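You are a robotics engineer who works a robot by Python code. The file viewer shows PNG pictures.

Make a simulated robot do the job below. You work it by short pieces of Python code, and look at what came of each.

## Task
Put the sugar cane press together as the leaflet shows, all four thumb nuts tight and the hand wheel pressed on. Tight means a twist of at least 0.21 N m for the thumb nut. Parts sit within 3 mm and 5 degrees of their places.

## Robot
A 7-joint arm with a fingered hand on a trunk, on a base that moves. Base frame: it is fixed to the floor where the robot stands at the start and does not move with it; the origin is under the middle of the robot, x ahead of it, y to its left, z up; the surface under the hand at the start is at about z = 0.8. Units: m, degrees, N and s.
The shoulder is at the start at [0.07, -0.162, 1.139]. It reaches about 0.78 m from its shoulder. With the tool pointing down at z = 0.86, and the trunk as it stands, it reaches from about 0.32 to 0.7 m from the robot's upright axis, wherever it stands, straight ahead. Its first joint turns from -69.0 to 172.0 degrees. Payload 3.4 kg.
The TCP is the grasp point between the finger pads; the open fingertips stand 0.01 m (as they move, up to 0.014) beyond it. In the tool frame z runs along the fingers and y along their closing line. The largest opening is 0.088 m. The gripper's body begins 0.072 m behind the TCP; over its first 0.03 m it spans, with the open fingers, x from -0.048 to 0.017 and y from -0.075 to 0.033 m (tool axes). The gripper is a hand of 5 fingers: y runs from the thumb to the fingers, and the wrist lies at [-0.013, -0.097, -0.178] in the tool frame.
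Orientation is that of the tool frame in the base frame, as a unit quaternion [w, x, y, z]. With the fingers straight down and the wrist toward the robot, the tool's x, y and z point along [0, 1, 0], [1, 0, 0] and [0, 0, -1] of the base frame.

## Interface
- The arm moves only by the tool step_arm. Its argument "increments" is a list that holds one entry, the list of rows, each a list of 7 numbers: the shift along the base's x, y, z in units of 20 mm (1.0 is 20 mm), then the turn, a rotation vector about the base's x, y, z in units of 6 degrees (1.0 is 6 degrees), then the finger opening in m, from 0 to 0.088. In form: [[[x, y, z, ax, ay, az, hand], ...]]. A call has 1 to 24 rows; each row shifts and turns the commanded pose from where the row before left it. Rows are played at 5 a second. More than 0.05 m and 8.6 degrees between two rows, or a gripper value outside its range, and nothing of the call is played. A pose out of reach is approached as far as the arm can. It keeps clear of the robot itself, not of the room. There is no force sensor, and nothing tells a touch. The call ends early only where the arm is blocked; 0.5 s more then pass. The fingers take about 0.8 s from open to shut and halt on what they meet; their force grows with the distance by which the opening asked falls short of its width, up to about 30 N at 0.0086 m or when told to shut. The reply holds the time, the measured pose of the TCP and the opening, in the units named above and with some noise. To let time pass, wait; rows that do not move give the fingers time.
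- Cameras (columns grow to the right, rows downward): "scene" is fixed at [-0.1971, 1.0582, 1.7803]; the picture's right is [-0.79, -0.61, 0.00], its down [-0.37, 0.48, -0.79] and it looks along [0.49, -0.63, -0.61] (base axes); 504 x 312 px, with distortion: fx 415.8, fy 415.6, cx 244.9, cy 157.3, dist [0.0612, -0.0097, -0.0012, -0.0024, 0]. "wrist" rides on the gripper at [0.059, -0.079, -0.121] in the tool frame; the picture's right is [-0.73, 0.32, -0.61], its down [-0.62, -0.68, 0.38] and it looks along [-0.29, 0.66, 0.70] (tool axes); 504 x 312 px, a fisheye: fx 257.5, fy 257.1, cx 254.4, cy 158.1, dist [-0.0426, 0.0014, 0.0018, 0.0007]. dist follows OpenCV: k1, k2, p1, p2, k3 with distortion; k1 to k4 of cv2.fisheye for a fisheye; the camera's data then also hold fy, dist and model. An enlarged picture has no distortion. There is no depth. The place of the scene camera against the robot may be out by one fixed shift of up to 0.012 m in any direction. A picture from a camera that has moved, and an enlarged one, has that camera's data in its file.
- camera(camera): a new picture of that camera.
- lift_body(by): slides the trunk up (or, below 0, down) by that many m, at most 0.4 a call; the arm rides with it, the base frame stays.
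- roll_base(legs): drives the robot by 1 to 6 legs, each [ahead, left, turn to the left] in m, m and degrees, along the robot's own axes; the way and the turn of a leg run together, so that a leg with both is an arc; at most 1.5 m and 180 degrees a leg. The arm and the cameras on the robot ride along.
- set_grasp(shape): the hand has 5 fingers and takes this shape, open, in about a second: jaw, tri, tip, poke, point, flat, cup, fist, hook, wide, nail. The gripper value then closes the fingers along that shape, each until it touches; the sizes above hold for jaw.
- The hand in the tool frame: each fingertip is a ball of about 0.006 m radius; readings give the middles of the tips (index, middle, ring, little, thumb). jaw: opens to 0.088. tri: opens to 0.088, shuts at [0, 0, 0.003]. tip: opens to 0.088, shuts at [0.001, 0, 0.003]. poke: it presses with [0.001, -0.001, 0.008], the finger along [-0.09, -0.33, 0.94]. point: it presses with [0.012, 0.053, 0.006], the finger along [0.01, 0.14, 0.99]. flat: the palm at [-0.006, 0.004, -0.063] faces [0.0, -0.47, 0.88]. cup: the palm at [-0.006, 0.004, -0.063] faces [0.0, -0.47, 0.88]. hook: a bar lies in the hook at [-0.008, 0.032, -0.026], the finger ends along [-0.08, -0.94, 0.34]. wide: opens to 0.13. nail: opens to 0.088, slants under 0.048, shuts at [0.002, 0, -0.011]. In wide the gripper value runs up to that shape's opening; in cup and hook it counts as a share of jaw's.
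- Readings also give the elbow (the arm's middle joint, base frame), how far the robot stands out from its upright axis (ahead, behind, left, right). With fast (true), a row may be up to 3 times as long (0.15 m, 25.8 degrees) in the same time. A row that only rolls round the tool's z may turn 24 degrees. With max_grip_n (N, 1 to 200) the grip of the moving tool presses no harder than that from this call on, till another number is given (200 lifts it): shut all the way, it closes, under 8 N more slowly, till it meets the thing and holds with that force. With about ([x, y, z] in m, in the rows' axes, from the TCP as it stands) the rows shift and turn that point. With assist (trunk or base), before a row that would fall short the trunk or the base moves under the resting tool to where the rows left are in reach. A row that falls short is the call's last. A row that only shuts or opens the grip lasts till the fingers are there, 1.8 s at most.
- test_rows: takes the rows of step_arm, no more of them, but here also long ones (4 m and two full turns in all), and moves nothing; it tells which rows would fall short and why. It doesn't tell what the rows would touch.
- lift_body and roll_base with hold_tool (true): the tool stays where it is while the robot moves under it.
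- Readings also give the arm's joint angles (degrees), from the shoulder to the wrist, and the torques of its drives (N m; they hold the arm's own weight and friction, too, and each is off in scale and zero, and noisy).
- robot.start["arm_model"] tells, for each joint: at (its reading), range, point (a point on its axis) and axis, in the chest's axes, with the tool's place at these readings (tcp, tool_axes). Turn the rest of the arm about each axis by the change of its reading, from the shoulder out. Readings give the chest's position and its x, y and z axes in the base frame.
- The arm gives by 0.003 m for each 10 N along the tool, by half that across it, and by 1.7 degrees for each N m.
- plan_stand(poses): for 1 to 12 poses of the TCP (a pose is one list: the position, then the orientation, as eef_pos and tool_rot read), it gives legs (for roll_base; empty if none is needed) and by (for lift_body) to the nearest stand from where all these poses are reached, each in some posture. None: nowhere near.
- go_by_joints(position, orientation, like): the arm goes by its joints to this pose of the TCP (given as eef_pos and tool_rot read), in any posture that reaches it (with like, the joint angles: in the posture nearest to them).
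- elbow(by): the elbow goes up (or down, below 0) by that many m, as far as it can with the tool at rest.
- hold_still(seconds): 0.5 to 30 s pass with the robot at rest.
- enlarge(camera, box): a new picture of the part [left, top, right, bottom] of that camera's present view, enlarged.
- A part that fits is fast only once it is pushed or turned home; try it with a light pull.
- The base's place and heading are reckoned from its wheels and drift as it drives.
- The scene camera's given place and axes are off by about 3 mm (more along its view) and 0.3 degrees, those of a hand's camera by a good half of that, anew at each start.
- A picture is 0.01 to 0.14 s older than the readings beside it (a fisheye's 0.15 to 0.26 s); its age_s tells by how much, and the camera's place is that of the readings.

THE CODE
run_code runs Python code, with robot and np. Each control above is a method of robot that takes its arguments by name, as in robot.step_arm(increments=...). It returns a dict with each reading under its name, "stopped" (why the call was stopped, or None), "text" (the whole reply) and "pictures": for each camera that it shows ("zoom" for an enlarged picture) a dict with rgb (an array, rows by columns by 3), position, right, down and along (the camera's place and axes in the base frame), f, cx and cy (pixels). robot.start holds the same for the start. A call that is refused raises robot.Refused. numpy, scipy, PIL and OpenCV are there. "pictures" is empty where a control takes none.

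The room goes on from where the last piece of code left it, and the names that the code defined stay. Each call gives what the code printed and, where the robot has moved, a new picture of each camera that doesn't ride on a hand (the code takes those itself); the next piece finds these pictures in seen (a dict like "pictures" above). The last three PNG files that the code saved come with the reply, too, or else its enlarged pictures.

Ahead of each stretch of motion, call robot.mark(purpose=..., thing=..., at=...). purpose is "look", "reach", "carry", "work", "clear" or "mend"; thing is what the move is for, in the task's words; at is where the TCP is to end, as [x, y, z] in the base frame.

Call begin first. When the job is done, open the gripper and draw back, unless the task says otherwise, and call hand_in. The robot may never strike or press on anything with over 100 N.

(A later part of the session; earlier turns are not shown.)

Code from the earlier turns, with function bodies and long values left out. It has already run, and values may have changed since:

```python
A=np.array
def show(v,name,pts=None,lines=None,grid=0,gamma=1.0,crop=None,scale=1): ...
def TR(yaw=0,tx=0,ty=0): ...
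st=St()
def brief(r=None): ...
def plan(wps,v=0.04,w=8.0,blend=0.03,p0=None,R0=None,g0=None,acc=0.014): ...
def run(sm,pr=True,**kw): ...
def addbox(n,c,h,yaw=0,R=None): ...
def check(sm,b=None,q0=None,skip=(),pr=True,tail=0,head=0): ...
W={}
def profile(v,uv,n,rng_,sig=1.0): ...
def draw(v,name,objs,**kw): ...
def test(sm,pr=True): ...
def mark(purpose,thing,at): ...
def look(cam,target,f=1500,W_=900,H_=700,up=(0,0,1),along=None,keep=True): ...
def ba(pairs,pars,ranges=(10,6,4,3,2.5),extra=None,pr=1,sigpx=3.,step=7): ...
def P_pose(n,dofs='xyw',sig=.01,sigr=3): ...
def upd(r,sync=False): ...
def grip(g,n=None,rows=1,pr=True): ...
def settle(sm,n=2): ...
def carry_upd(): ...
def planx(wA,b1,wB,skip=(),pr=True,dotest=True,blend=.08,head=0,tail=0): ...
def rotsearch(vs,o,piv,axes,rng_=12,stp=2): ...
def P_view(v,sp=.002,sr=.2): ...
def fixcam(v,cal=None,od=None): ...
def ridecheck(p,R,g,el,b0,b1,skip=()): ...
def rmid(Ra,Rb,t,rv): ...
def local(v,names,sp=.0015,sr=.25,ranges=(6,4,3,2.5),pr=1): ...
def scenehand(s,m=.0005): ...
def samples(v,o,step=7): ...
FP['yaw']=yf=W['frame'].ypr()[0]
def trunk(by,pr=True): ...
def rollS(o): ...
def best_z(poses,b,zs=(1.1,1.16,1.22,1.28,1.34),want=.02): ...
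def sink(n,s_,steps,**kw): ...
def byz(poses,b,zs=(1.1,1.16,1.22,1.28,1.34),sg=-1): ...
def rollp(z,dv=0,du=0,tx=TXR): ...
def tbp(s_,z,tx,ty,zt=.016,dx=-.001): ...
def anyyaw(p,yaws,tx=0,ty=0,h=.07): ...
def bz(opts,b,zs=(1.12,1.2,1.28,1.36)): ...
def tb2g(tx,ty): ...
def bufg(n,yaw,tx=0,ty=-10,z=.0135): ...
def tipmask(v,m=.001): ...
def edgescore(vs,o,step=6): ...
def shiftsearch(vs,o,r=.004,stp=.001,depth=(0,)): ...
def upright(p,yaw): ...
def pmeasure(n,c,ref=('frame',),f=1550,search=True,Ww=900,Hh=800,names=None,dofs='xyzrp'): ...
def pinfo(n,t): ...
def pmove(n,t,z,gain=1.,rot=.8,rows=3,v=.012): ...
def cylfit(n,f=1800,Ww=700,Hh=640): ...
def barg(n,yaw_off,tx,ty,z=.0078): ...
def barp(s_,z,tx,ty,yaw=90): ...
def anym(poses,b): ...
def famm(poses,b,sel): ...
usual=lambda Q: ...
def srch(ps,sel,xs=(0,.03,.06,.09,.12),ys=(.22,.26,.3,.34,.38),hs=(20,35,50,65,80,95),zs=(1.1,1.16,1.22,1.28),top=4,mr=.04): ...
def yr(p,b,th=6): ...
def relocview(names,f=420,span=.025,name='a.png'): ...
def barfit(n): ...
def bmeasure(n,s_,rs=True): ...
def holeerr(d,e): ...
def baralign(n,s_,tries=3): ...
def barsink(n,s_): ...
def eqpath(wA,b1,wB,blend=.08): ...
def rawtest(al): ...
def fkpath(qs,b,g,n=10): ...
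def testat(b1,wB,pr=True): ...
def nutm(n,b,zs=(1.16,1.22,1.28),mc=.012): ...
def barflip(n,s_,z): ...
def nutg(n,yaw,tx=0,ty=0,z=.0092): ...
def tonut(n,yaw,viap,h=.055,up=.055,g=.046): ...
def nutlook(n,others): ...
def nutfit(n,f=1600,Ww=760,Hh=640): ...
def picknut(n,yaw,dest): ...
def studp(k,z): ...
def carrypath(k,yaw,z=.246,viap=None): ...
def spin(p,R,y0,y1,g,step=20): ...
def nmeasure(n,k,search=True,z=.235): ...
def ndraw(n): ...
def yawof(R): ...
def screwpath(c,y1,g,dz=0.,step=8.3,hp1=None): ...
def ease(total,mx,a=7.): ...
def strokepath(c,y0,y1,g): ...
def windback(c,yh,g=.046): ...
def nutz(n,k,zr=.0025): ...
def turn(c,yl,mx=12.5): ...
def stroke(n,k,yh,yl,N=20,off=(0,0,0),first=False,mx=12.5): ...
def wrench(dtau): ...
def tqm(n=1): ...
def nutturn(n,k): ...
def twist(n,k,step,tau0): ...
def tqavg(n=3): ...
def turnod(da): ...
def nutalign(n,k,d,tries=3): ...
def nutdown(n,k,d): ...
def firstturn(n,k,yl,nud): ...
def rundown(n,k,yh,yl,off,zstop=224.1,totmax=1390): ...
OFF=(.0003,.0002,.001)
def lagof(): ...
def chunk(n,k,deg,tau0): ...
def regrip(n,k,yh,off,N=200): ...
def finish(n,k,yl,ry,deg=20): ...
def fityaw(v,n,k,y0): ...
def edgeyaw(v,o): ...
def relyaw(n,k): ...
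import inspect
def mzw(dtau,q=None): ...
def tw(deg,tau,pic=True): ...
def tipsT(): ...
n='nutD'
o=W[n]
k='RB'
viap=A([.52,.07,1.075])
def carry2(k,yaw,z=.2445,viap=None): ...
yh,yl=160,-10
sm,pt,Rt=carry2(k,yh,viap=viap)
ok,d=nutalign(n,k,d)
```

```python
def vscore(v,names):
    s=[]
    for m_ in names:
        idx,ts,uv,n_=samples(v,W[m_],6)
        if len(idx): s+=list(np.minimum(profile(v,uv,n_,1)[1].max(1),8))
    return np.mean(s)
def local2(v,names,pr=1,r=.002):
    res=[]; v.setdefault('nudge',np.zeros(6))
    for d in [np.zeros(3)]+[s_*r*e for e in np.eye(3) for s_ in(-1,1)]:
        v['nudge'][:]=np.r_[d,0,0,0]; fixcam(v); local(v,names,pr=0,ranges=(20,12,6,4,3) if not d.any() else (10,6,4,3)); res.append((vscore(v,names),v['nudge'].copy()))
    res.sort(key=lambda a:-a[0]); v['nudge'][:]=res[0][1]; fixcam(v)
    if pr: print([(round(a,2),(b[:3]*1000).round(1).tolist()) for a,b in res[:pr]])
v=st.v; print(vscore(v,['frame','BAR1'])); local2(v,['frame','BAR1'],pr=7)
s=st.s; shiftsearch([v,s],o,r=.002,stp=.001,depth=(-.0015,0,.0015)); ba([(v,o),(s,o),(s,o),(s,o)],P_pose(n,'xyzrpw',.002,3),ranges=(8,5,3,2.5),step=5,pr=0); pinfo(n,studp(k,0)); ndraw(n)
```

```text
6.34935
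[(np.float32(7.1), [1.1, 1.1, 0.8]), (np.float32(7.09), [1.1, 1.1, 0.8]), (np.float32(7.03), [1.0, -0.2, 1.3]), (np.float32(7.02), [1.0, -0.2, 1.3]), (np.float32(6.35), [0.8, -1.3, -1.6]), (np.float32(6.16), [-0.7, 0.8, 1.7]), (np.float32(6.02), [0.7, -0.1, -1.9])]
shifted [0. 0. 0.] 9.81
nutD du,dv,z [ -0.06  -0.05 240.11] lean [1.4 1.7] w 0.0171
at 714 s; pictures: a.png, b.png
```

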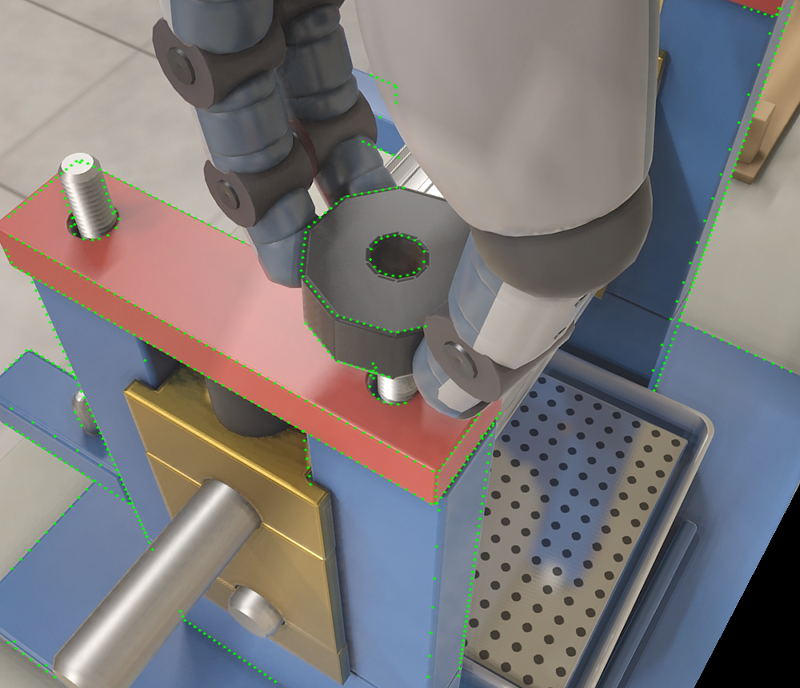

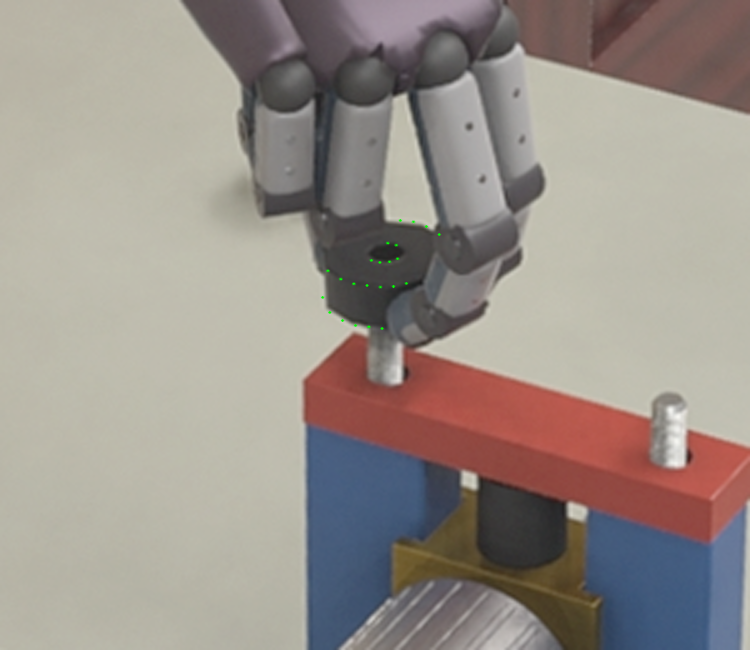

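```python
def nmeasure(n,k,search=True,z=.235):
    o=W[n]; carry_upd(); c=studp(k,z); v=look('wrist',c,f=1250,W_=1000,H_=860); s=look('scene',c,f=2500,W_=300,H_=260); scenehand(s,-.001); tipmask(v)
    local2(v,['frame','BAR1'],pr=0); ba([(s,W['frame'])],P_view(s,.0005,.03),ranges=(3,2.5),pr=0); print('view nudge',(v['nudge']*1000).round(1),end=' ')
    if search: shiftsearch([v,s],o,r=.002,stp=.001,depth=(-.0015,0,.0015)); rotsearch([v],o,o.p.copy(),[o.R[:,2]],18 if search==2 else 4,2)
    ba([(v,o),(s,o),(s,o),(s,o)],P_pose(n,'xyzrpw',.002,3),ranges=(8,5,3,2.5),step=5,pr=0)
    if st.hn: st.hp=(o.p-st.mp)@st.mR; st.hR=st.mR.T@o.R; st.held=np.c_[st.hp+st.hs[:,:3]@st.hR.T,st.hs[:,3]]
    st.v,st.s=v,s; d,a=pinfo(n,studp(k,0)); return d,a
st.hp=(o.p-st.mp)@st.mR; st.hR=st.mR.T@o.R; d,a=pinfo(n,studp(k,0))
print(nutdown(n,k,d)); ndraw(n)
```

```text
nutD du,dv,z [ -0.06  -0.05 240.11] lean [1.4 1.7] w 0.0171
view nudge [ 1.5  0.2  0.2  2.5 -2.9 -3.6] shifted [ 0.   0.  -1.5] 9.74
turned (np.float64(-2.0),)
nutD du,dv,z [  0.43  -0.89 232.15] lean [0.5 2.1] w 0.0171
view nudge [ 1.1 -1.7  1.1 -0.9 -2.6 -2.4] shifted [-2. -1.  0.] 9.79
turned (np.float64(2.0),)
nutD du,dv,z [  0.02   0.1  229.02] lean [-1.5  0. ] w 0.017
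True
at 716 s; pictures: scene, a.png, b.png
```

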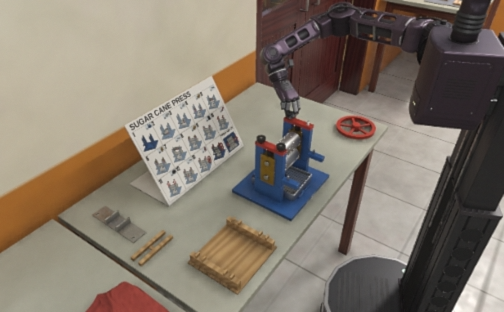

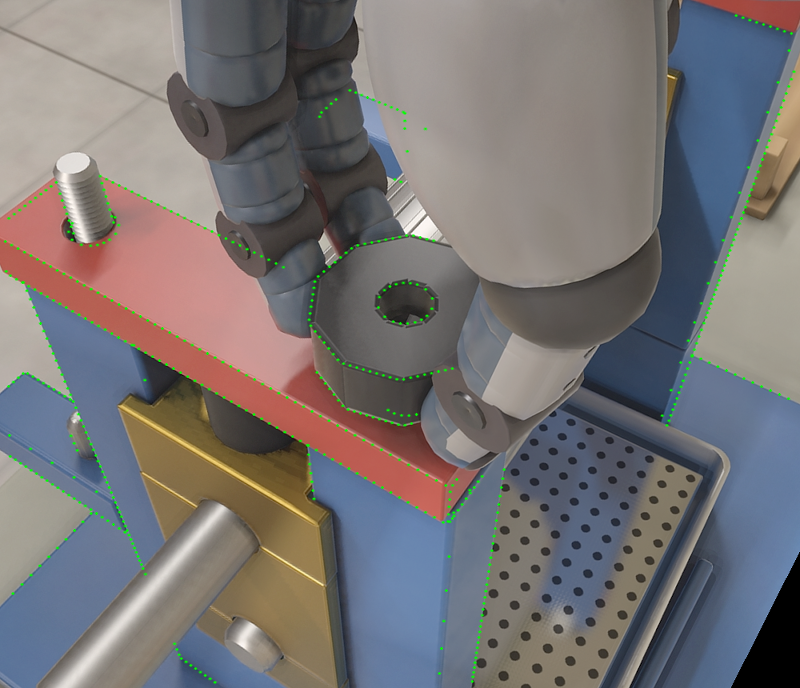

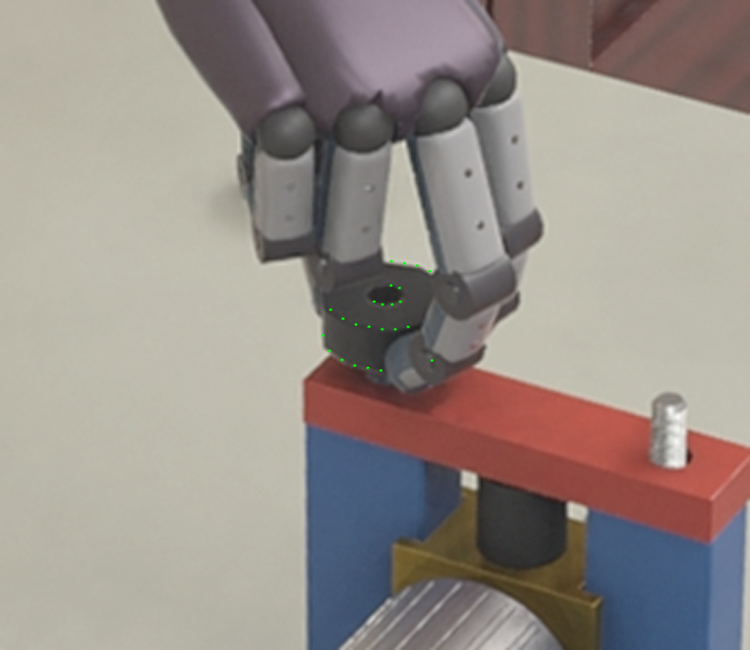

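```python
z=firstturn(n,k,yl,(.0006,.0002)); print(z); draw(st.s,'b.png',[o],scale=3,step=5,gamma=.7)
v=look('wrist',studp(k,.232),f=1100,W_=700,H_=560,keep=False); show(v,'a.png',gamma=.7)
```

```text
t 720.7 z 227.97 w 0.0179 dp [0.3 1.4 1. ] q [108.0, 24.0, -129.0, 119.0, 59.0, -80.0, 136.0]
227.96594511576797
at 721 s; pictures: scene, b.png, a.png
```

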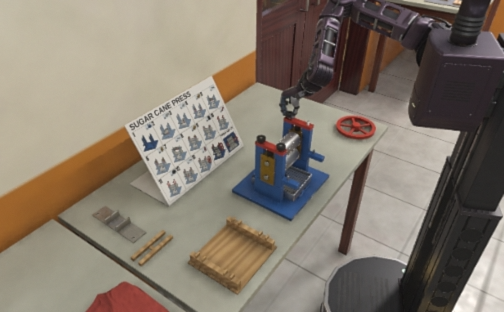

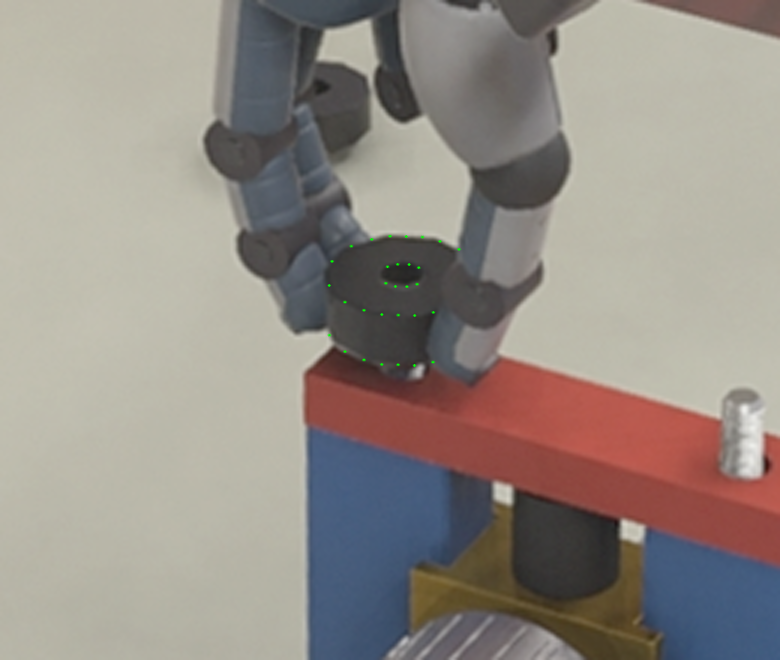

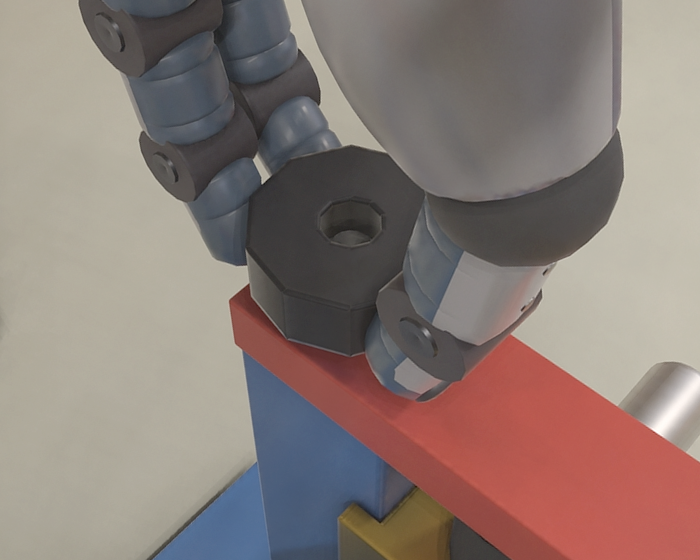

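```python
yl=-6
for i in range(2):
    z,y=stroke(n,k,yh,yl,off=OFF); st.tot+=yh-yl
print(st.tot); draw(st.s,'b.png',[o],scale=2,step=5,gamma=.7)
```

```text
t 729.8 z 227.38 turn 35.8 tips z [6.7, 6.8, 7.4] [7.1, 6.1, 7.6] w 0.0212 0.0191 dp [ 2.2  0.5 -2.2] dyaw 0.39 tq [-0.08, -0.88, 0.09] q [119.0, -82.0, 131.0] trunk 1.308
t 739.1 z 226.81 turn 12.1 tips z [5.9, 6.1, 6.3] [7.2, 8.5, 9.2] w 0.0225 0.0194 dp [ 0.6 -2.2 -0.9] dyaw 0.55 tq [-0.89, 0.45, 0.32] q [119.0, -81.0, 131.0] trunk 1.307
502.0104307044774
at 739 s; pictures: scene, b.png
```

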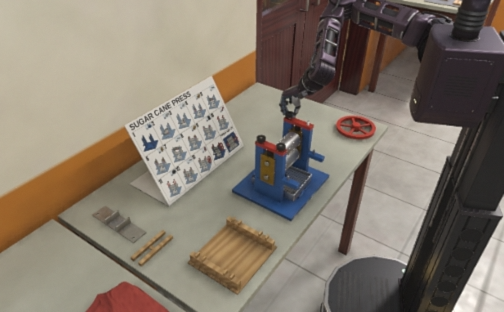

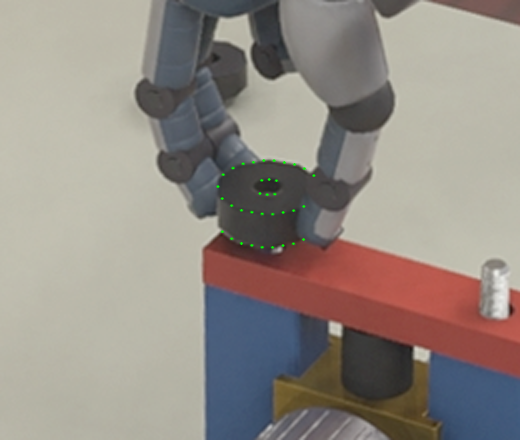

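```python
yl=-2
rundown(n,k,yh,yl,OFF,zstop=224.2,totmax=1300); draw(st.s,'b.png',[o],scale=2,step=5,gamma=.7)
```

```text
t 748.7 z 226.38 turn 28.1 tips z [6.6, 6.6, 7.8] [5.4, 7.3, 7.4] w 0.0194 0.0199 dp [-0.2 -0.5 -2.8] dyaw 0.81 tq [-0.51, 0.35, 0.25] q [121.0, -81.0, 126.0] trunk 1.302
t 757.7 z 225.75 turn 0.2 tips z [7.6, 7.3, 8.3] [5.8, 6.8, 7.9] w 0.0186 0.0181 dp [ 1.   0.6 -2.2] dyaw 0.43 tq [0.05, -0.8, 0.0] q [121.0, -80.0, 128.0] trunk 1.301
t 767.2 z 225.02 turn 28.0 tips z [5.7, 6.1, 6.2] [7.8, 8.4, 8.6] w 0.0196 0.0183 dp [ 0.6 -0.7 -1.1] dyaw 0.50 tq [-0.67, -0.02, 0.2] q [120.0, -81.0, 127.0] trunk 1.305
t 776.0 z 224.56 turn 16.0 tips z [6.1, 6.8, 7.1] [7.3, 6.2, 8.3] w 0.0199 0.0168 dp [ 1.   2.  -1.6] dyaw 0.65 tq [0.11, -0.72, 0.09] q [120.0, -81.0, 127.0] trunk 1.310
t 785.3 z 223.89 turn 0.0 tips z [5.8, 6.0, 7.1] [7.9, 8.0, 9.0] w 0.0202 0.0186 dp [ 1.6 -0.5 -1.4] dyaw 0.82 tq [-0.58, -0.01, 0.19] q [120.0, -81.0, 127.0] trunk 1.315
total 1312.0104307044774
at 785 s; pictures: scene, b.png
```

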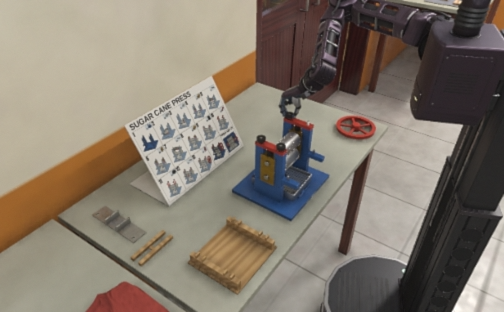

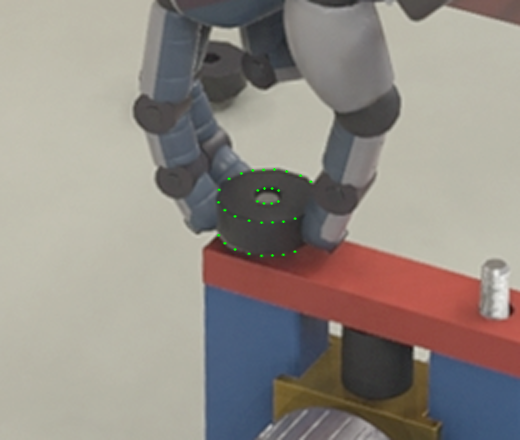

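```python
z,y=stroke(n,k,yh,yl,off=OFF); st.tot+=yh-yl; ry=relyaw(n,k); ab=(ry+yawof(st.mR))%36; print(st.tot,'in hand',ry,'abs',ab,st.q10,'lag',lagof(),tqm()); draw(st.v,'a.png',[st.fit],gamma=.7,step=8)
print([ (y_,round((ab-y_)%36)) for y_ in range(120,161,4)])
```

```text
t 794.1 z 223.19 turn 27.9 tips z [6.5, 6.4, 7.4] [5.8, 6.1, 7.5] w 0.022 0.0186 dp [ 1.7  1.2 -3.3] dyaw 1.05 tq [0.06, -0.05, 0.14] q [119.0, -80.0, 127.0] trunk 1.319
1474.0104307044774 in hand 25.88258132363863 abs 24.931454491822976 0.7551491493505432 lag 1.0488731681843433 [11.29 -1.    4.31 -0.57  0.06 -0.05  0.14]
[(120, 13), (124, 9), (128, 5), (132, 1), (136, 33), (140, 29), (144, 25), (148, 21), (152, 17), (156, 13), (160, 9)]
at 794 s; pictures: scene, a.png
```

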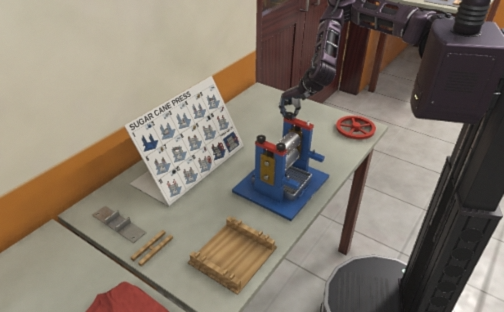

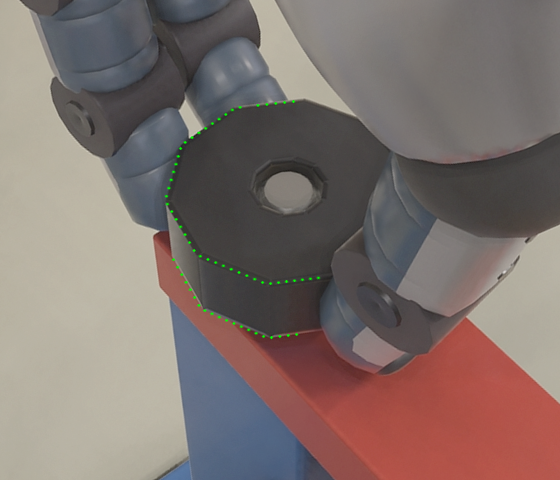

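```python
def tw2(deg,m0,tau):
    y0=yawof(st.R); y0=y0+360 if y0<-100 else y0
    run(settle([(st.p,TR(y),0.) for y in y0+np.cumsum(ease(-deg,12.5,12.5) if deg>12 else [-deg])],1),pr=False); t=tqm(); l=lagof(); T=tipsT(); mz=mzw(t)[0]-m0; ry=relyaw(n,k); st.tot+=deg
    print('yaw %.0f lag %.2f twist %.2f t7 %.2f'%(y0-deg,l,mz,t[6]),'in hand %.1f (q %.2f) abs %.1f'%(ry,st.q10,(ry+yawof(st.mR))%36),'w',st.r['gripper_width'],T,'dp',((st.mp-st.p)*1000).round(1)); return mz,ry,l
mark('work','thumb nut',st.p)
ry=regrip(n,k,124,OFF,N=21); tau=tqm(); m0=mzw(tau)[0]; print(m0,tau,tipsT(),((st.mp-st.p)*1000).round(1))
for i in range(3):
    mz,ry2,l=tw2(12,m0,tau)
    if mz<-.33 or st.r['gripper_width']<.0145 or (ry2-ry+9)%36-9>12: break
draw(st.v,'a.png',[st.fit],gamma=.7,step=8)
```

```text
gripped: nut in hand 7.3 w 0.0215 lag 0.94
-0.21060933129313272 [12.95 -0.32  6.38 -1.41  0.36  0.69  0.14] [[6.0, 16.5, 3.1], [-7.1, 17.0, 2.8], [0.6, -17.2, 1.4]] [-0.5 -0.9 -2.3]
yaw 112 lag 0.98 twist -0.14 t7 0.17 in hand 11.4 (q 0.80) abs 16.4 w 0.0204 [[7.8, 15.1, 2.7], [-6.0, 18.1, 3.9], [-2.8, -16.6, 2.2]] dp [-1.2 -1.3 -1.7]
yaw 100 lag 1.02 twist -0.06 t7 0.13 in hand 14.6 (q 0.84) abs 7.6 w 0.0202 [[7.8, 15.1, 2.7], [-6.7, 18.2, 3.7], [-2.8, -16.6, 2.2]] dp [-2.6  0.3 -1.9]
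yaw 88 lag 1.10 twist -0.21 t7 0.24 in hand 17.3 (q 0.84) abs 34.4 w 0.0201 [[7.8, 15.1, 2.7], [-6.7, 18.2, 3.7], [-2.8, -16.6, 2.2]] dp [-0.6  2.  -1.6]
at 802 s; pictures: scene, a.png
```

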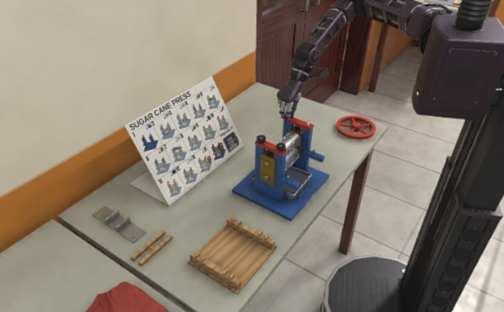

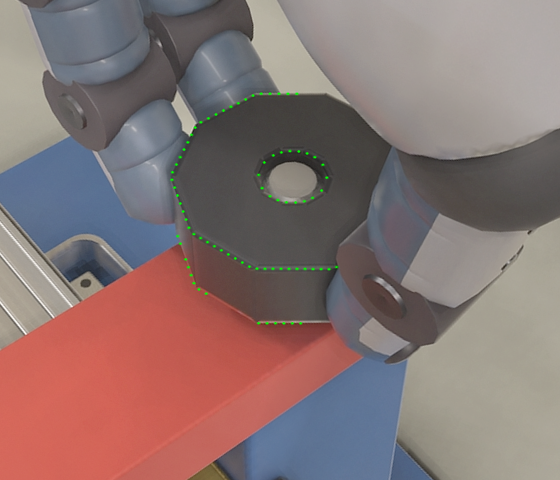

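```python
for i in range(3):
    mz,ry2,l=tw2(9,m0,tau)
    if mz<-.38 or st.r['gripper_width']<.0145 or (ry2-ry+9)%36-9>20: break
draw(st.v,'a.png',[st.fit],gamma=.7,step=8)
```

```text
yaw 79 lag 1.12 twist -0.24 t7 0.31 in hand 19.7 (q 0.83) abs 27.8 w 0.0203 [[9.3, 15.8, 3.2], [-7.2, 17.2, 2.9], [-1.1, -16.5, 2.0]] dp [ 0.6  0.8 -1.5]
yaw 70 lag 1.24 twist -0.26 t7 0.41 in hand 23.3 (q 0.86) abs 22.5 w 0.0201 [[9.3, 15.8, 3.2], [-7.7, 16.2, 3.6], [-1.1, -16.5, 2.0]] dp [ 0.5  0.7 -2. ]
yaw 61 lag 1.23 twist -0.26 t7 0.43 in hand 26.3 (q 0.87) abs 16.5 w 0.02 [[7.9, 16.0, 2.8], [-7.7, 16.2, 3.6], [-2.2, -16.5, 1.9]] dp [ 0.4  1.3 -1.3]
at 804 s; pictures: scene, a.png
```

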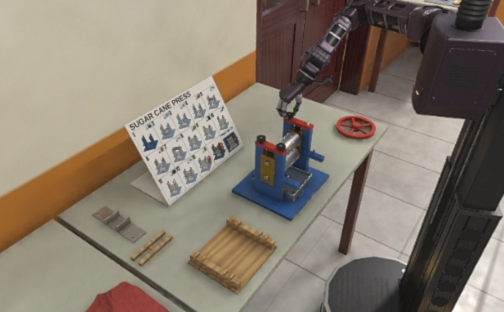

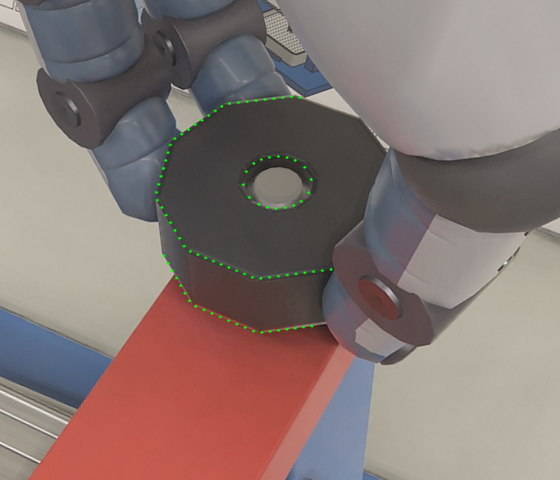

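```python
for i in range(2):
    mz,ry2,l=tw2(9,m0,tau)
    if mz<-.36 or st.r['gripper_width']<.0155: break
draw(st.v,'a.png',[st.fit],gamma=.7,step=8); print(tqm())
```

```text
yaw 52 lag 1.17 twist -0.28 t7 0.45 in hand 28.2 (q 0.83) abs 9.3 w 0.0195 [[7.3, 15.4, 3.2], [-7.7, 16.2, 3.6], [-2.2, -16.5, 1.9]] dp [ 1.1  1.5 -0.5]
yaw 43 lag 1.45 twist -0.34 t7 0.57 in hand 30.1 (q 0.80) abs 2.5 w 0.0195 [[7.3, 15.4, 3.2], [-7.7, 16.2, 3.6], [-2.2, -16.5, 1.9]] dp [-0.   0.8 -0.8]
[ 9.36 -0.69  5.76 -0.17 -0.29  0.46  0.57]
at 806 s; pictures: scene, a.png
```

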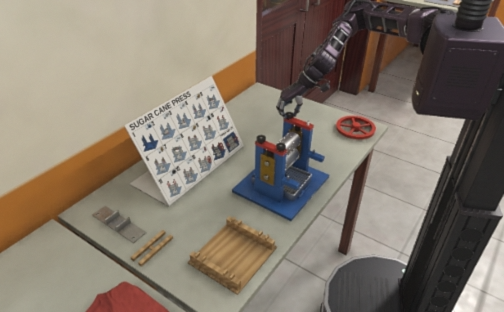

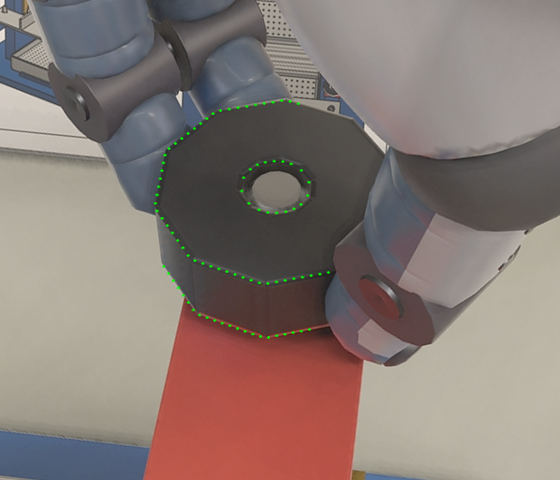

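```python
mz,ry2,l=tw2(8,m0,tau)
upd(robot.hold_still(seconds=.5)); l0=lagof(); t0=tqm(); mark('clear','thumb nut',st.p+[0,0,.055]); grip(.046,pr=False); d=t0-tqm(); print('lag',l0,'->',lagof(), wrench(d), mzw(d)[0], t0,tqm())
print(nutz(n,k),st.tot,st.q.round()); draw(st.s,'b.png',[o],scale=2.5,step=5,gamma=.7)
```

```text
yaw 35 lag 1.46 twist -0.34 t7 0.56 in hand 31.1 (q 0.79) abs 31.6 w 0.0195 [[7.3, 15.4, 3.2], [-7.7, 16.2, 3.6], [-2.2, -16.5, 1.9]] dp [ 0.2  0.7 -1.3]
lag 1.5028637894893961 -> 0.9210455072848731 (array([-3.2764,  3.4068, -0.3493]), array([-0.1999, -0.3256, -0.6434])) -0.4420784149094842 [ 9.49 -0.82  5.64  0.84 -0.23  0.5   0.59] [10.29  0.78  5.17  0.   -0.45  0.25  0.16]
(np.float64(223.1697619503824), np.float64(32.09040923513918)) 1563.0104307044774 [  80.   47. -104.  121.   35.  -64.   80.]
at 808 s; pictures: scene, b.png
```

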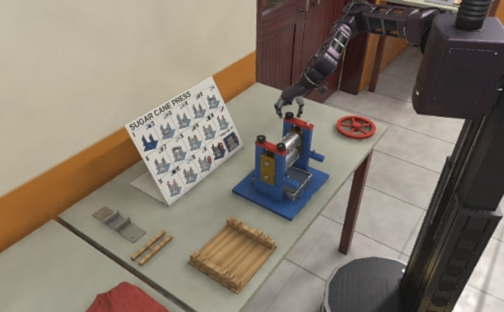

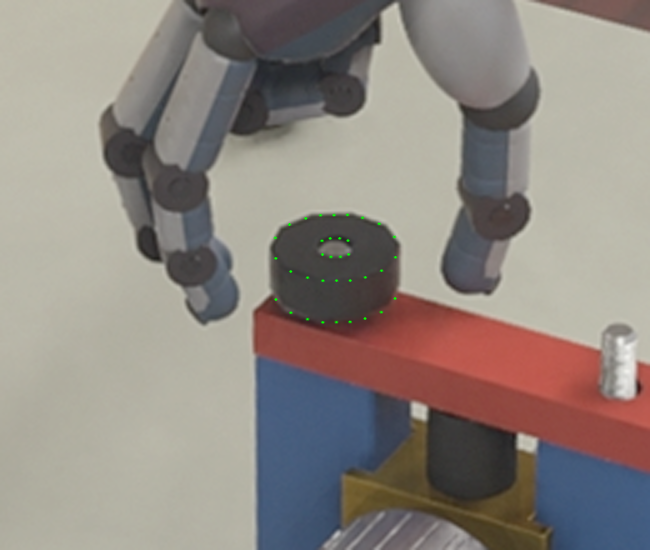

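```python
addbox('nutD',studp('RB',.231),[.014,.014,.007],yf)
n='nutA'; o=W[n]; b0=st.base
for yaw in range(-50,21,10):
    pg,Rg=nutg(n,yaw); print(yaw,[round(float(famm([(pg,Rg),(pg+[0,0,.06],Rg)],b0[:3]+(z,),usual))) for z in (1.06,1.1,1.13,1.16,1.19,1.22)])
for zt in(1.12,1.15,1.18):
  for yaw in(-30,-20,-10):
    pg,Rg=nutg(n,yaw); b1=b0[:3]+(zt,); dz=b0[3]-zt; ph=pg+[0,0,.06+dz]
    wA=[(st.p+[0,0,.055],None,.046),(A([.55,-.17,1.10]),rmid(st.R,Rg,.5,[0,0,0]),.046),(ph,Rg,.046)]
    print(zt,yaw,end=' '); planx(wA,b1,[(pg,Rg,.046)],skip=(n,'table'),dotest=False,head=2,blend=.05)
```

```text
-50 [16, 16, 12, 7, -1, -1]
-40 [19, 21, 17, 12, 6, -1]
-30 [23, 23, 19, 14, 8, -1]
-20 [27, 24, 20, 14, 8, -1]
-10 [26, 22, 18, 13, 7, -1]
0 [23, 19, 15, 10, 4, -1]
10 [17, 13, 9, 4, -1, -1]
20 [10, 7, 3, -1, -1, -1]
1.12 -30 rows 16 4 margin 19.5 after drive [ 0.68 -0.37  0.87] clear [(0.044, 'nutD', 4), (0.196, 'wheel', 41), (0.152, 'wheel', 41)] room 0.191 end q [ 67  61 -80  52  56 -52  60]
1.12 -20 rows 16 4 margin 19.6 after drive [ 0.68 -0.37  0.87] clear [(0.044, 'nutD', 4), (0.195, 'wheel', 41), (0.151, 'wheel', 41)] room 0.191 end q [ 66  63 -79  52  61 -46  47]
1.12 -10 rows 16 4 margin 19.5 after drive [ 0.68 -0.37  0.87] clear [(0.044, 'nutD', 4), (0.163, 'wheel', 39), (0.126, 'wheel', 41)] room 0.191 end q [ 48  59 -40  51  53 -51  24]
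1.15 -30 rows 16 4 margin 15.7 after drive [ 0.68 -0.37  0.87] clear [(0.045, 'nutD', 4), (0.19, 'wheel', 41), (0.138, 'wheel', 41)] room 0.191 end q [ 49  54 -43  47  38 -56  50]
1.15 -20 rows 16 4 margin 16.2 after drive [ 0.68 -0.37  0.87] clear [(0.045, 'nutD', 4), (0.174, 'wheel', 40), (0.136, 'wheel', 41)] room 0.191 end q [ 47  55 -40  47  44 -51  37]
1.15 -10 rows 16 4 margin 14.7 after drive [ 0.68 -0.37  0.87] clear [(0.045, 'nutD', 4), (0.175, 'wheel', 40), (0.136, 'wheel', 41)] room 0.191 end q [ 46  56 -39  45  52 -47  21]
1.18 -30 rows 16 4 margin 10.1 after drive [ 0.68 -0.37  0.87] clear [(0.045, 'nutD', 4), (0.186, 'wheel', 41), (0.149, 'wheel', 41)] room 0.191 end q [ 48  50 -41  40  36 -51  48]
1.18 -20 rows 16 4 margin 10.5 after drive [ 0.68 -0.37  0.87] clear [(0.045, 'nutD', 4), (0.185, 'wheel', 41), (0.147, 'wheel', 41)] room 0.191 end q [ 46  52 -39  40  43 -46  35]
1.18 -10 rows 16 4 margin 9.1 after drive [ 0.68 -0.37  0.87] clear [(0.045, 'nutD', 4), (0.185, 'wheel', 41), (0.148, 'wheel', 41)] room 0.191 end q [ 46  52 -38  38  53 -43  17]
at 808 s; pictures: none, as the robot has not moved
```

```python
yaw=-20; pg,Rg=nutg(n,yaw); b1=b0[:3]+(1.15,); dz=b0[3]-1.15; ph=pg+[0,0,.06+dz]
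wA=[(st.p+[0,0,.055],None,.046),(A([.55,-.17,1.09]),rmid(st.R,Rg,.5,[0,0,0]),.046),(ph,Rg,.046)]
sm=plan(wA,blend=.07,v=.045); assert test(sm)
mark('reach','thumb nut',pg); run(sm); print(ridecheck(st.p,st.R,st.g,st.el,st.base,b1,(n,'table'))); assert testat(b1,[(pg,Rg,.046)])
trunk(pg[2]+.06-st.p[2]); upd(robot.hold_still(seconds=.5)); brief()
v=nutlook(n,[]); draw(v,'a.png',[o],gamma=.7,step=8)
```

```text
test(15 rows): every row is in reach
t 811.7 p [ 0.6818 -0.369   1.0551] dp [-0.2 -0.3  0.4] dr [0.1 0.3 0.6] w 0.0465 q [  84   66 -101   57   69  -47   50] el [ 0.36 -0.39  1.3 ] base [-0.047 -0.092 25.368  1.322] 
((0.20442322461903842, 'wall', 2, np.float64(0.191)), np.float64(0.19))
5 every row is in reach
trunk -0.18130000000000002 got [  -0.31   -0.46 -181.75] [-0.16 -0.12  0.05] t 814.4 w 0.0465 
t 814.9 p [ 0.6821 -0.3691  0.873 ] dp [ 0.1 -0.3 -0.5] dr [-0.   0.3  0.6] w 0.0465 q [  85   66 -103   57   69  -46   50] el [ 0.36 -0.39  1.12] base [-0.047 -0.093 25.368  1.14 ] 
shifted [-1.  2.  0.] 5.0
ba n 149 median |r| 0.27 px inl 0.94
p=[ 0.6803 -0.367   0.8013] ypr=[20.87  0.    0.  ] [-0.6  1.9  0. ]
at 815 s; pictures: scene, a.png
```

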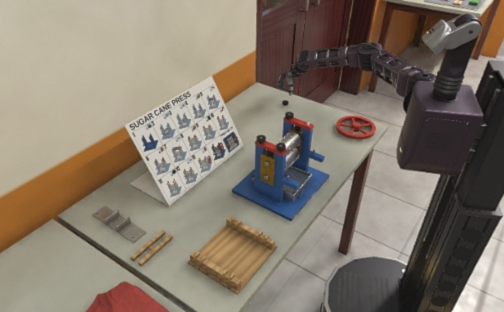

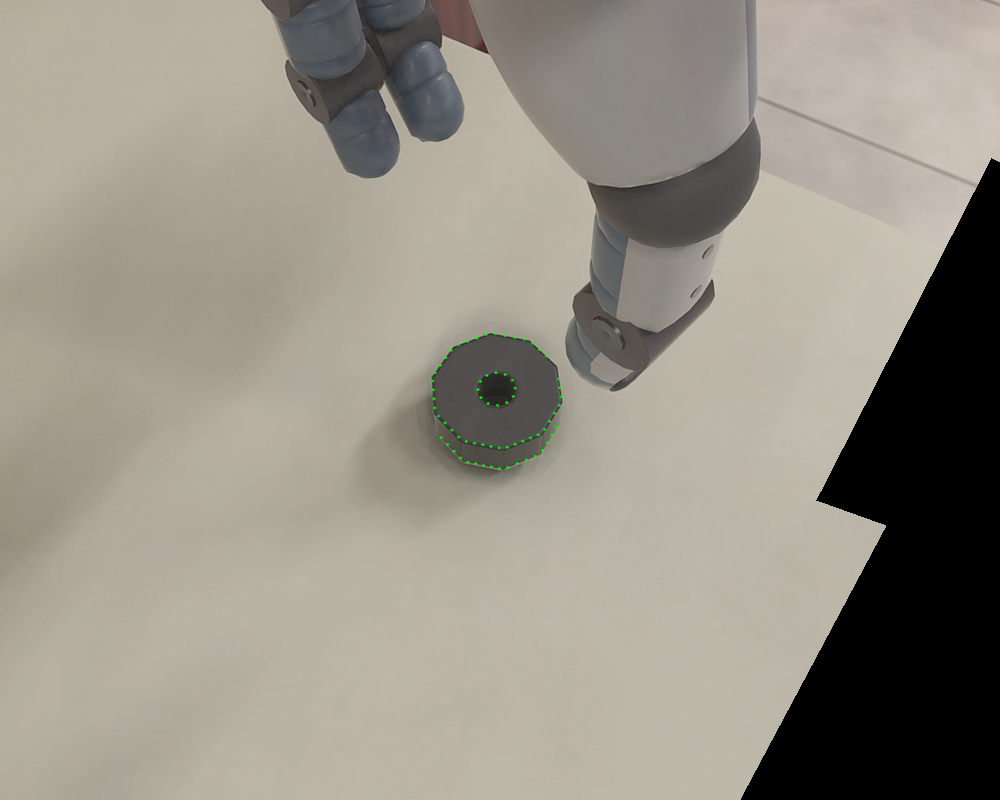

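```python
k='RF'; picknut(n,yaw,studp(k,.25)); print(o, st.hp*1000)
for zt in (1.30,1.36,1.40,1.43): print(zt,[ (y,round(float(famm([(studp('RF',.2355),TR(y))],st.base[:3]+(zt,),usual)))) for y in (10,20,30,40,60,120,160,170,180,190)])
```

```text
rows 5 margin 18.7 end q [ 47  56 -41  50  44 -53  39] clear [(0.133, 'wheel', 41, 4), (0.138, 'wheel', 41, 3), (0.145, 'wheel', 41, 2)]
test(5 rows): every row is in reach
at grasp: err mm [-0.2 -0.  -0.3] q [  76.   62. -102.   50.   70.  -38.   52.] el [ 0.35 -0.37  1.09]
in hand [-0.3476 -0.6693 11.9152] [179.9   0.4  49.8]
w 0.0198 [[16.8, -3.0, 8.0], [8.9, -17.9, 8.0], [-12.3, 12.4, 9.5]]
shifted [ 2. -1.  0.] 4.71
turned (np.float64(-4.0),)
ba n 171 median |r| 0.53 px inl 0.83
in hand [-1.5563 -1.4227 11.4323] [-178.3    0.7   52.2]
p=[ 0.6807 -0.3672  0.8317] ypr=[18.41 -0.4   1.66] w 0.0191 [[18.0, -1.6, 7.0], [11.6, -15.5, 8.8], [-13.0, 12.1, 7.8]]
p=[ 0.6807 -0.3672  0.8317] ypr=[18.41 -0.4   1.66] [-1.5563 -1.4227 11.4323]
1.3 [(10, 6), (20, 7), (30, 7), (40, 7), (60, 10), (120, 32), (160, 21), (170, 16), (180, 12), (190, 10)]
1.36 [(10, 6), (20, 7), (30, 11), (40, 13), (60, 16), (120, 37), (160, 23), (170, 20), (180, 15), (190, 12)]
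1.4 [(10, 4), (20, 6), (30, 10), (40, 17), (60, 21), (120, 40), (160, 24), (170, 20), (180, 17), (190, 13)]
1.43 [(10, 4), (20, 7), (30, 12), (40, 18), (60, 25), (120, 43), (160, 25), (170, 20), (180, 17), (190, 14)]
at 820 s; pictures: scene, a.png
```

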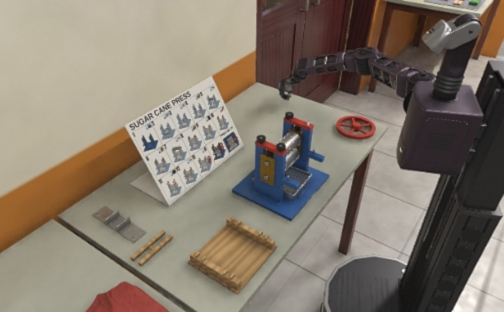

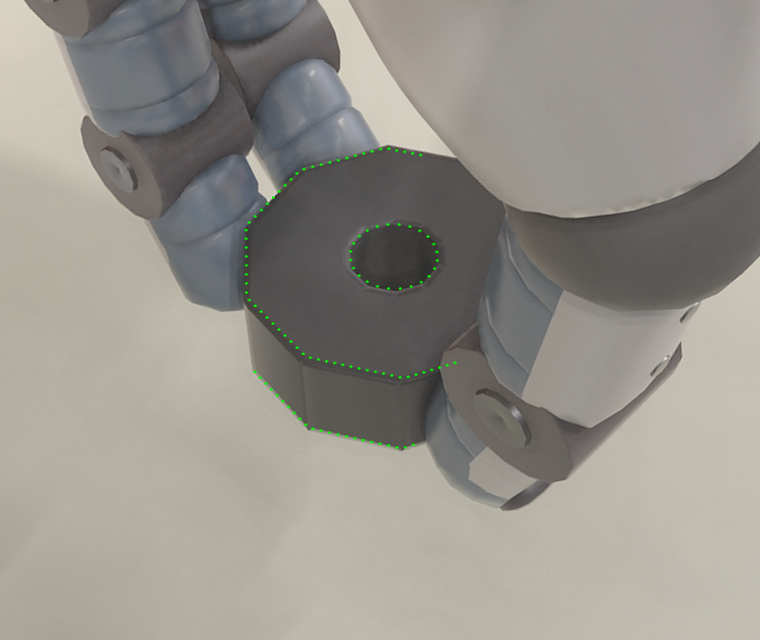

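```python
trunk(1.41-st.base[3]); carry_upd()
def carry3(k,yaw,z=.2445):
    pt,Rt=upright(studp(k,z),yaw); y0=yawof(st.R); pa=pt+[0,0,.04]
    return plan([(st.p+(pa-st.p)*.4,TR(y0+(yaw-y0)*.33),0.),(st.p+(pa-st.p)*.78,TR(y0+(yaw-y0)*.7),0.),(pa,Rt,0.),(pt,Rt,0.,.015)],v=.042,blend=.05,acc=.011),pt,Rt
for y0,y1 in((200,25),(190,25),(185,30),(180,30)):
    sm,pt,Rt=carry3(k,y0); al=sm+spin(pt,Rt,y0,y1,0.,step=8)
    print(y0,y1,end=' '); m,c=check(al,skip=(n,'stud'+k),head=1); t=rawtest(al[:len(sm)][::3]+[sm[-1]]+spin(pt,Rt,y0,y1,0.,step=20)); print('   ',t[:200])
```

```text
trunk 0.26990000000000003 got [  1.25   0.65 269.33] [ 0.15 -0.06  0.13] t 823.9 w 0.0199 
200 25 rows 55 margin 6.8 end q [  92   26 -137  128   24  -74  128] clear [(0.02, 'BAR1', 39, 32), (0.02, 'BAR1', 39, 33), (0.02, 'BAR1', 39, 34)]
    every row is in reach
190 25 rows 53 margin 6.7 end q [  92   26 -137  128   24  -74  128] clear [(0.02, 'BAR1', 39, 31), (0.02, 'BAR1', 39, 32), (0.02, 'BAR1', 39, 33)]
    every row is in reach
185 30 rows 52 margin 9.2 end q [  92   28 -138  128   21  -71  123] clear [(0.02, 'BAR1', 39, 31), (0.02, 'BAR1', 39, 32), (0.02, 'BAR1', 39, 33)]
    every row is in reach
180 30 rows 50 margin 9.2 end q [  92   28 -138  128   21  -71  123] clear [(0.02, 'BAR1', 39, 30), (0.02, 'BAR1', 39, 31), (0.02, 'BAR1', 39, 32)]
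    every row is in reach
at 824 s; pictures: scene
```

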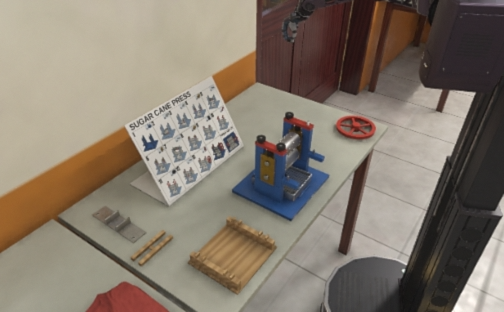

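```python
yh,yl=190,28
sm,pt,Rt=carry3(k,yh); mark('carry','thumb nut',pt); run(settle(sm,3)); d,a=nmeasure(n,k); ndraw(n); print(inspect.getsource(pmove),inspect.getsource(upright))
```

```text
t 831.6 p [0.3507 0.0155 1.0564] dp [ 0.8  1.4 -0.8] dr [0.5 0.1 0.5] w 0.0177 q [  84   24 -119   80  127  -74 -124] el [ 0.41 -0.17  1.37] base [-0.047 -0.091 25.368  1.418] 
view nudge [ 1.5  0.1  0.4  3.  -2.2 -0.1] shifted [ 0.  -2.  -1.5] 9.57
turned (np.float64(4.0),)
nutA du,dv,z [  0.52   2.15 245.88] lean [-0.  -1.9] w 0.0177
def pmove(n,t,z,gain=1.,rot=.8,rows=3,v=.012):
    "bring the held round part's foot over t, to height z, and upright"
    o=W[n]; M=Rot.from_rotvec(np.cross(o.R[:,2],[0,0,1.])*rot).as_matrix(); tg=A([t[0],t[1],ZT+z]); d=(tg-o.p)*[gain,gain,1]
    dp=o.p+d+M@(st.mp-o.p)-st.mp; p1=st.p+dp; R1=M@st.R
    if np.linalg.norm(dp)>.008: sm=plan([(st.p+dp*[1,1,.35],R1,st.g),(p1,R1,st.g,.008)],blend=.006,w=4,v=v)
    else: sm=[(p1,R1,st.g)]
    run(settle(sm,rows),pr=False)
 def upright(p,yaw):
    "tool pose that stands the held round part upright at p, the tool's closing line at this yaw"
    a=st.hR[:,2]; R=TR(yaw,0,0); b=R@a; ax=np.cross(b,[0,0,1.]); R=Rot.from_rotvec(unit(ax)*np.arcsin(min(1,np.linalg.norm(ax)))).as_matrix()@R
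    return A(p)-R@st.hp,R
at 832 s; pictures: scene, a.png, b.png
```

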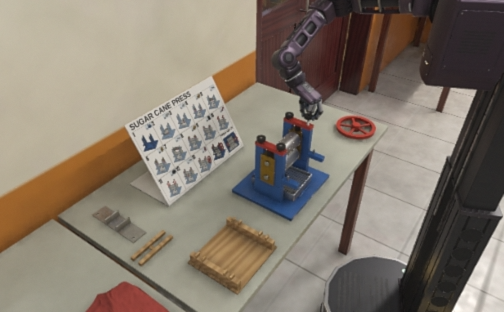

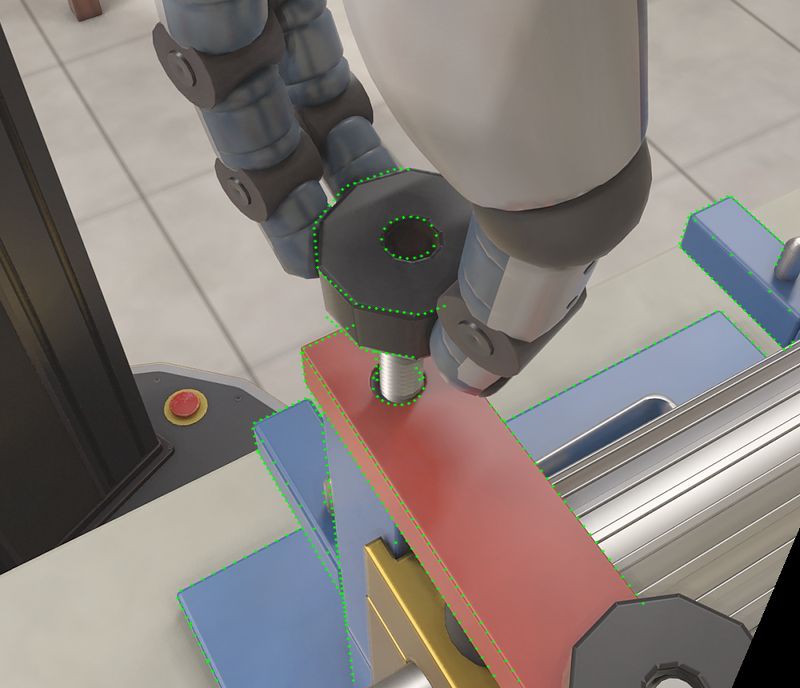

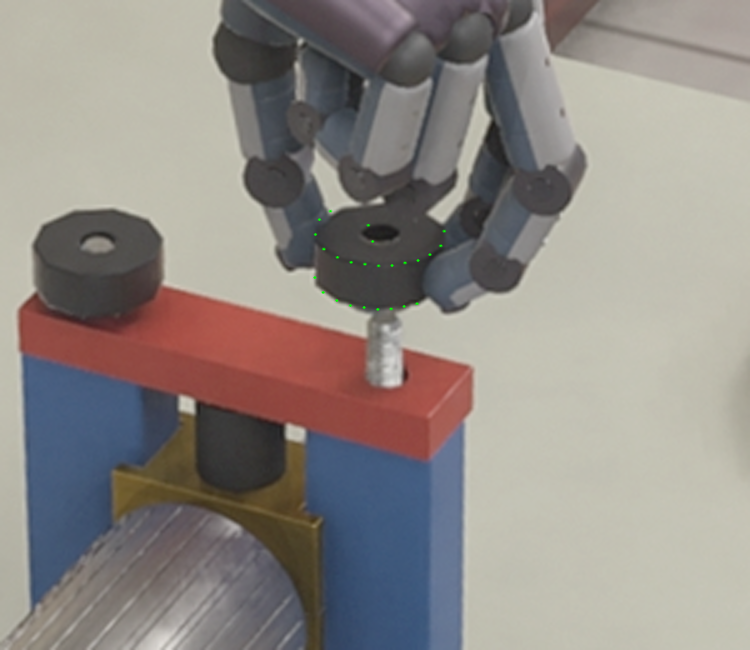

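```python
d,a=nmeasure(n,k,search=2); ok,d=nutalign(n,k,d); print(ok,d); ndraw(n)
```

```text
view nudge [ 1.5  0.1  0.4  3.2 -2.1 -0.1] shifted [0. 0. 0.] 9.75
turned (np.float64(-10.0),)
nutA du,dv,z [  0.81   3.01 245.76] lean [-0.5 -3.7] w 0.0177
view nudge [ 0.8 -0.9 -0.2  0.4 -1.9 -0.8] shifted [-1.  1.  0.] 9.72
turned (np.float64(-2.0),)
nutA du,dv,z [ -0.2   -0.23 240.13] lean [-1.3 -3.9] w 0.0177
True [ -0.1973  -0.2319 240.1277]
at 833 s; pictures: scene, a.png, b.png
```

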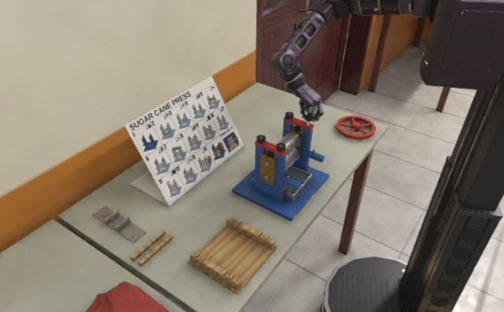

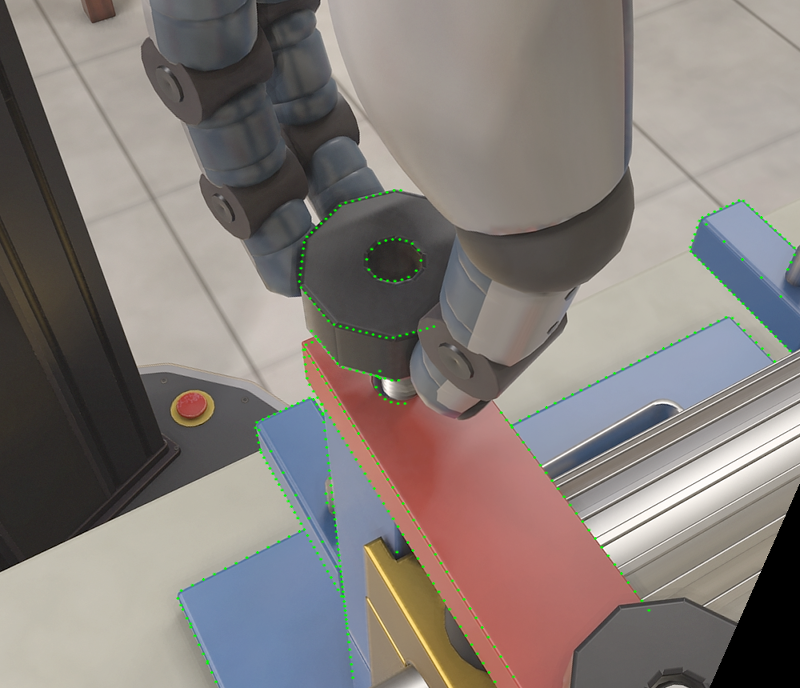

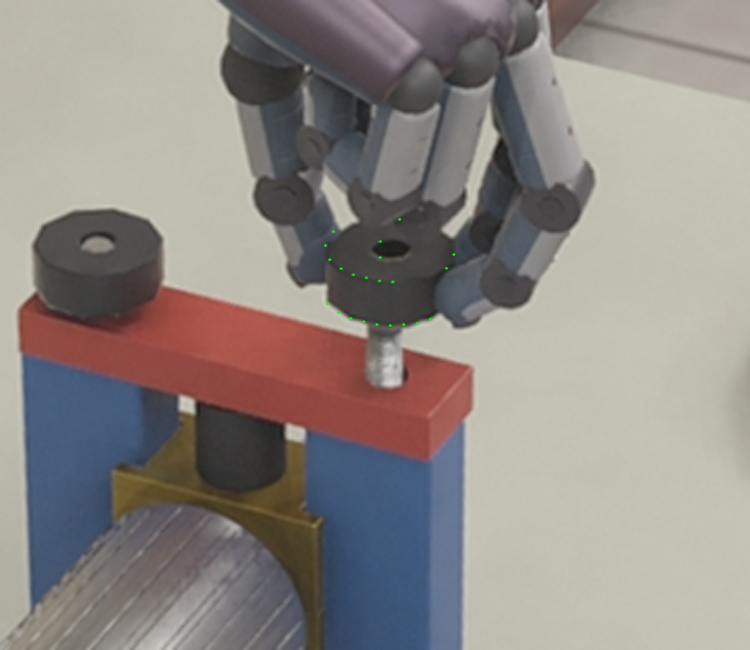

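```python
pmove(n,studp(k,0),.2403,.75,rot=.75); d,a=nmeasure(n,k); ndraw(n)
```

```text
view nudge [ 1.6 -0.   1.4  0.7 -1.1 -1.9] shifted [ 1.  -1.   1.5] 9.58
turned (np.float64(2.0),)
nutA du,dv,z [ -0.03  -0.01 240.65] lean [-0.9  0.2] w 0.0177
at 833 s; pictures: scene, a.png, b.png
```

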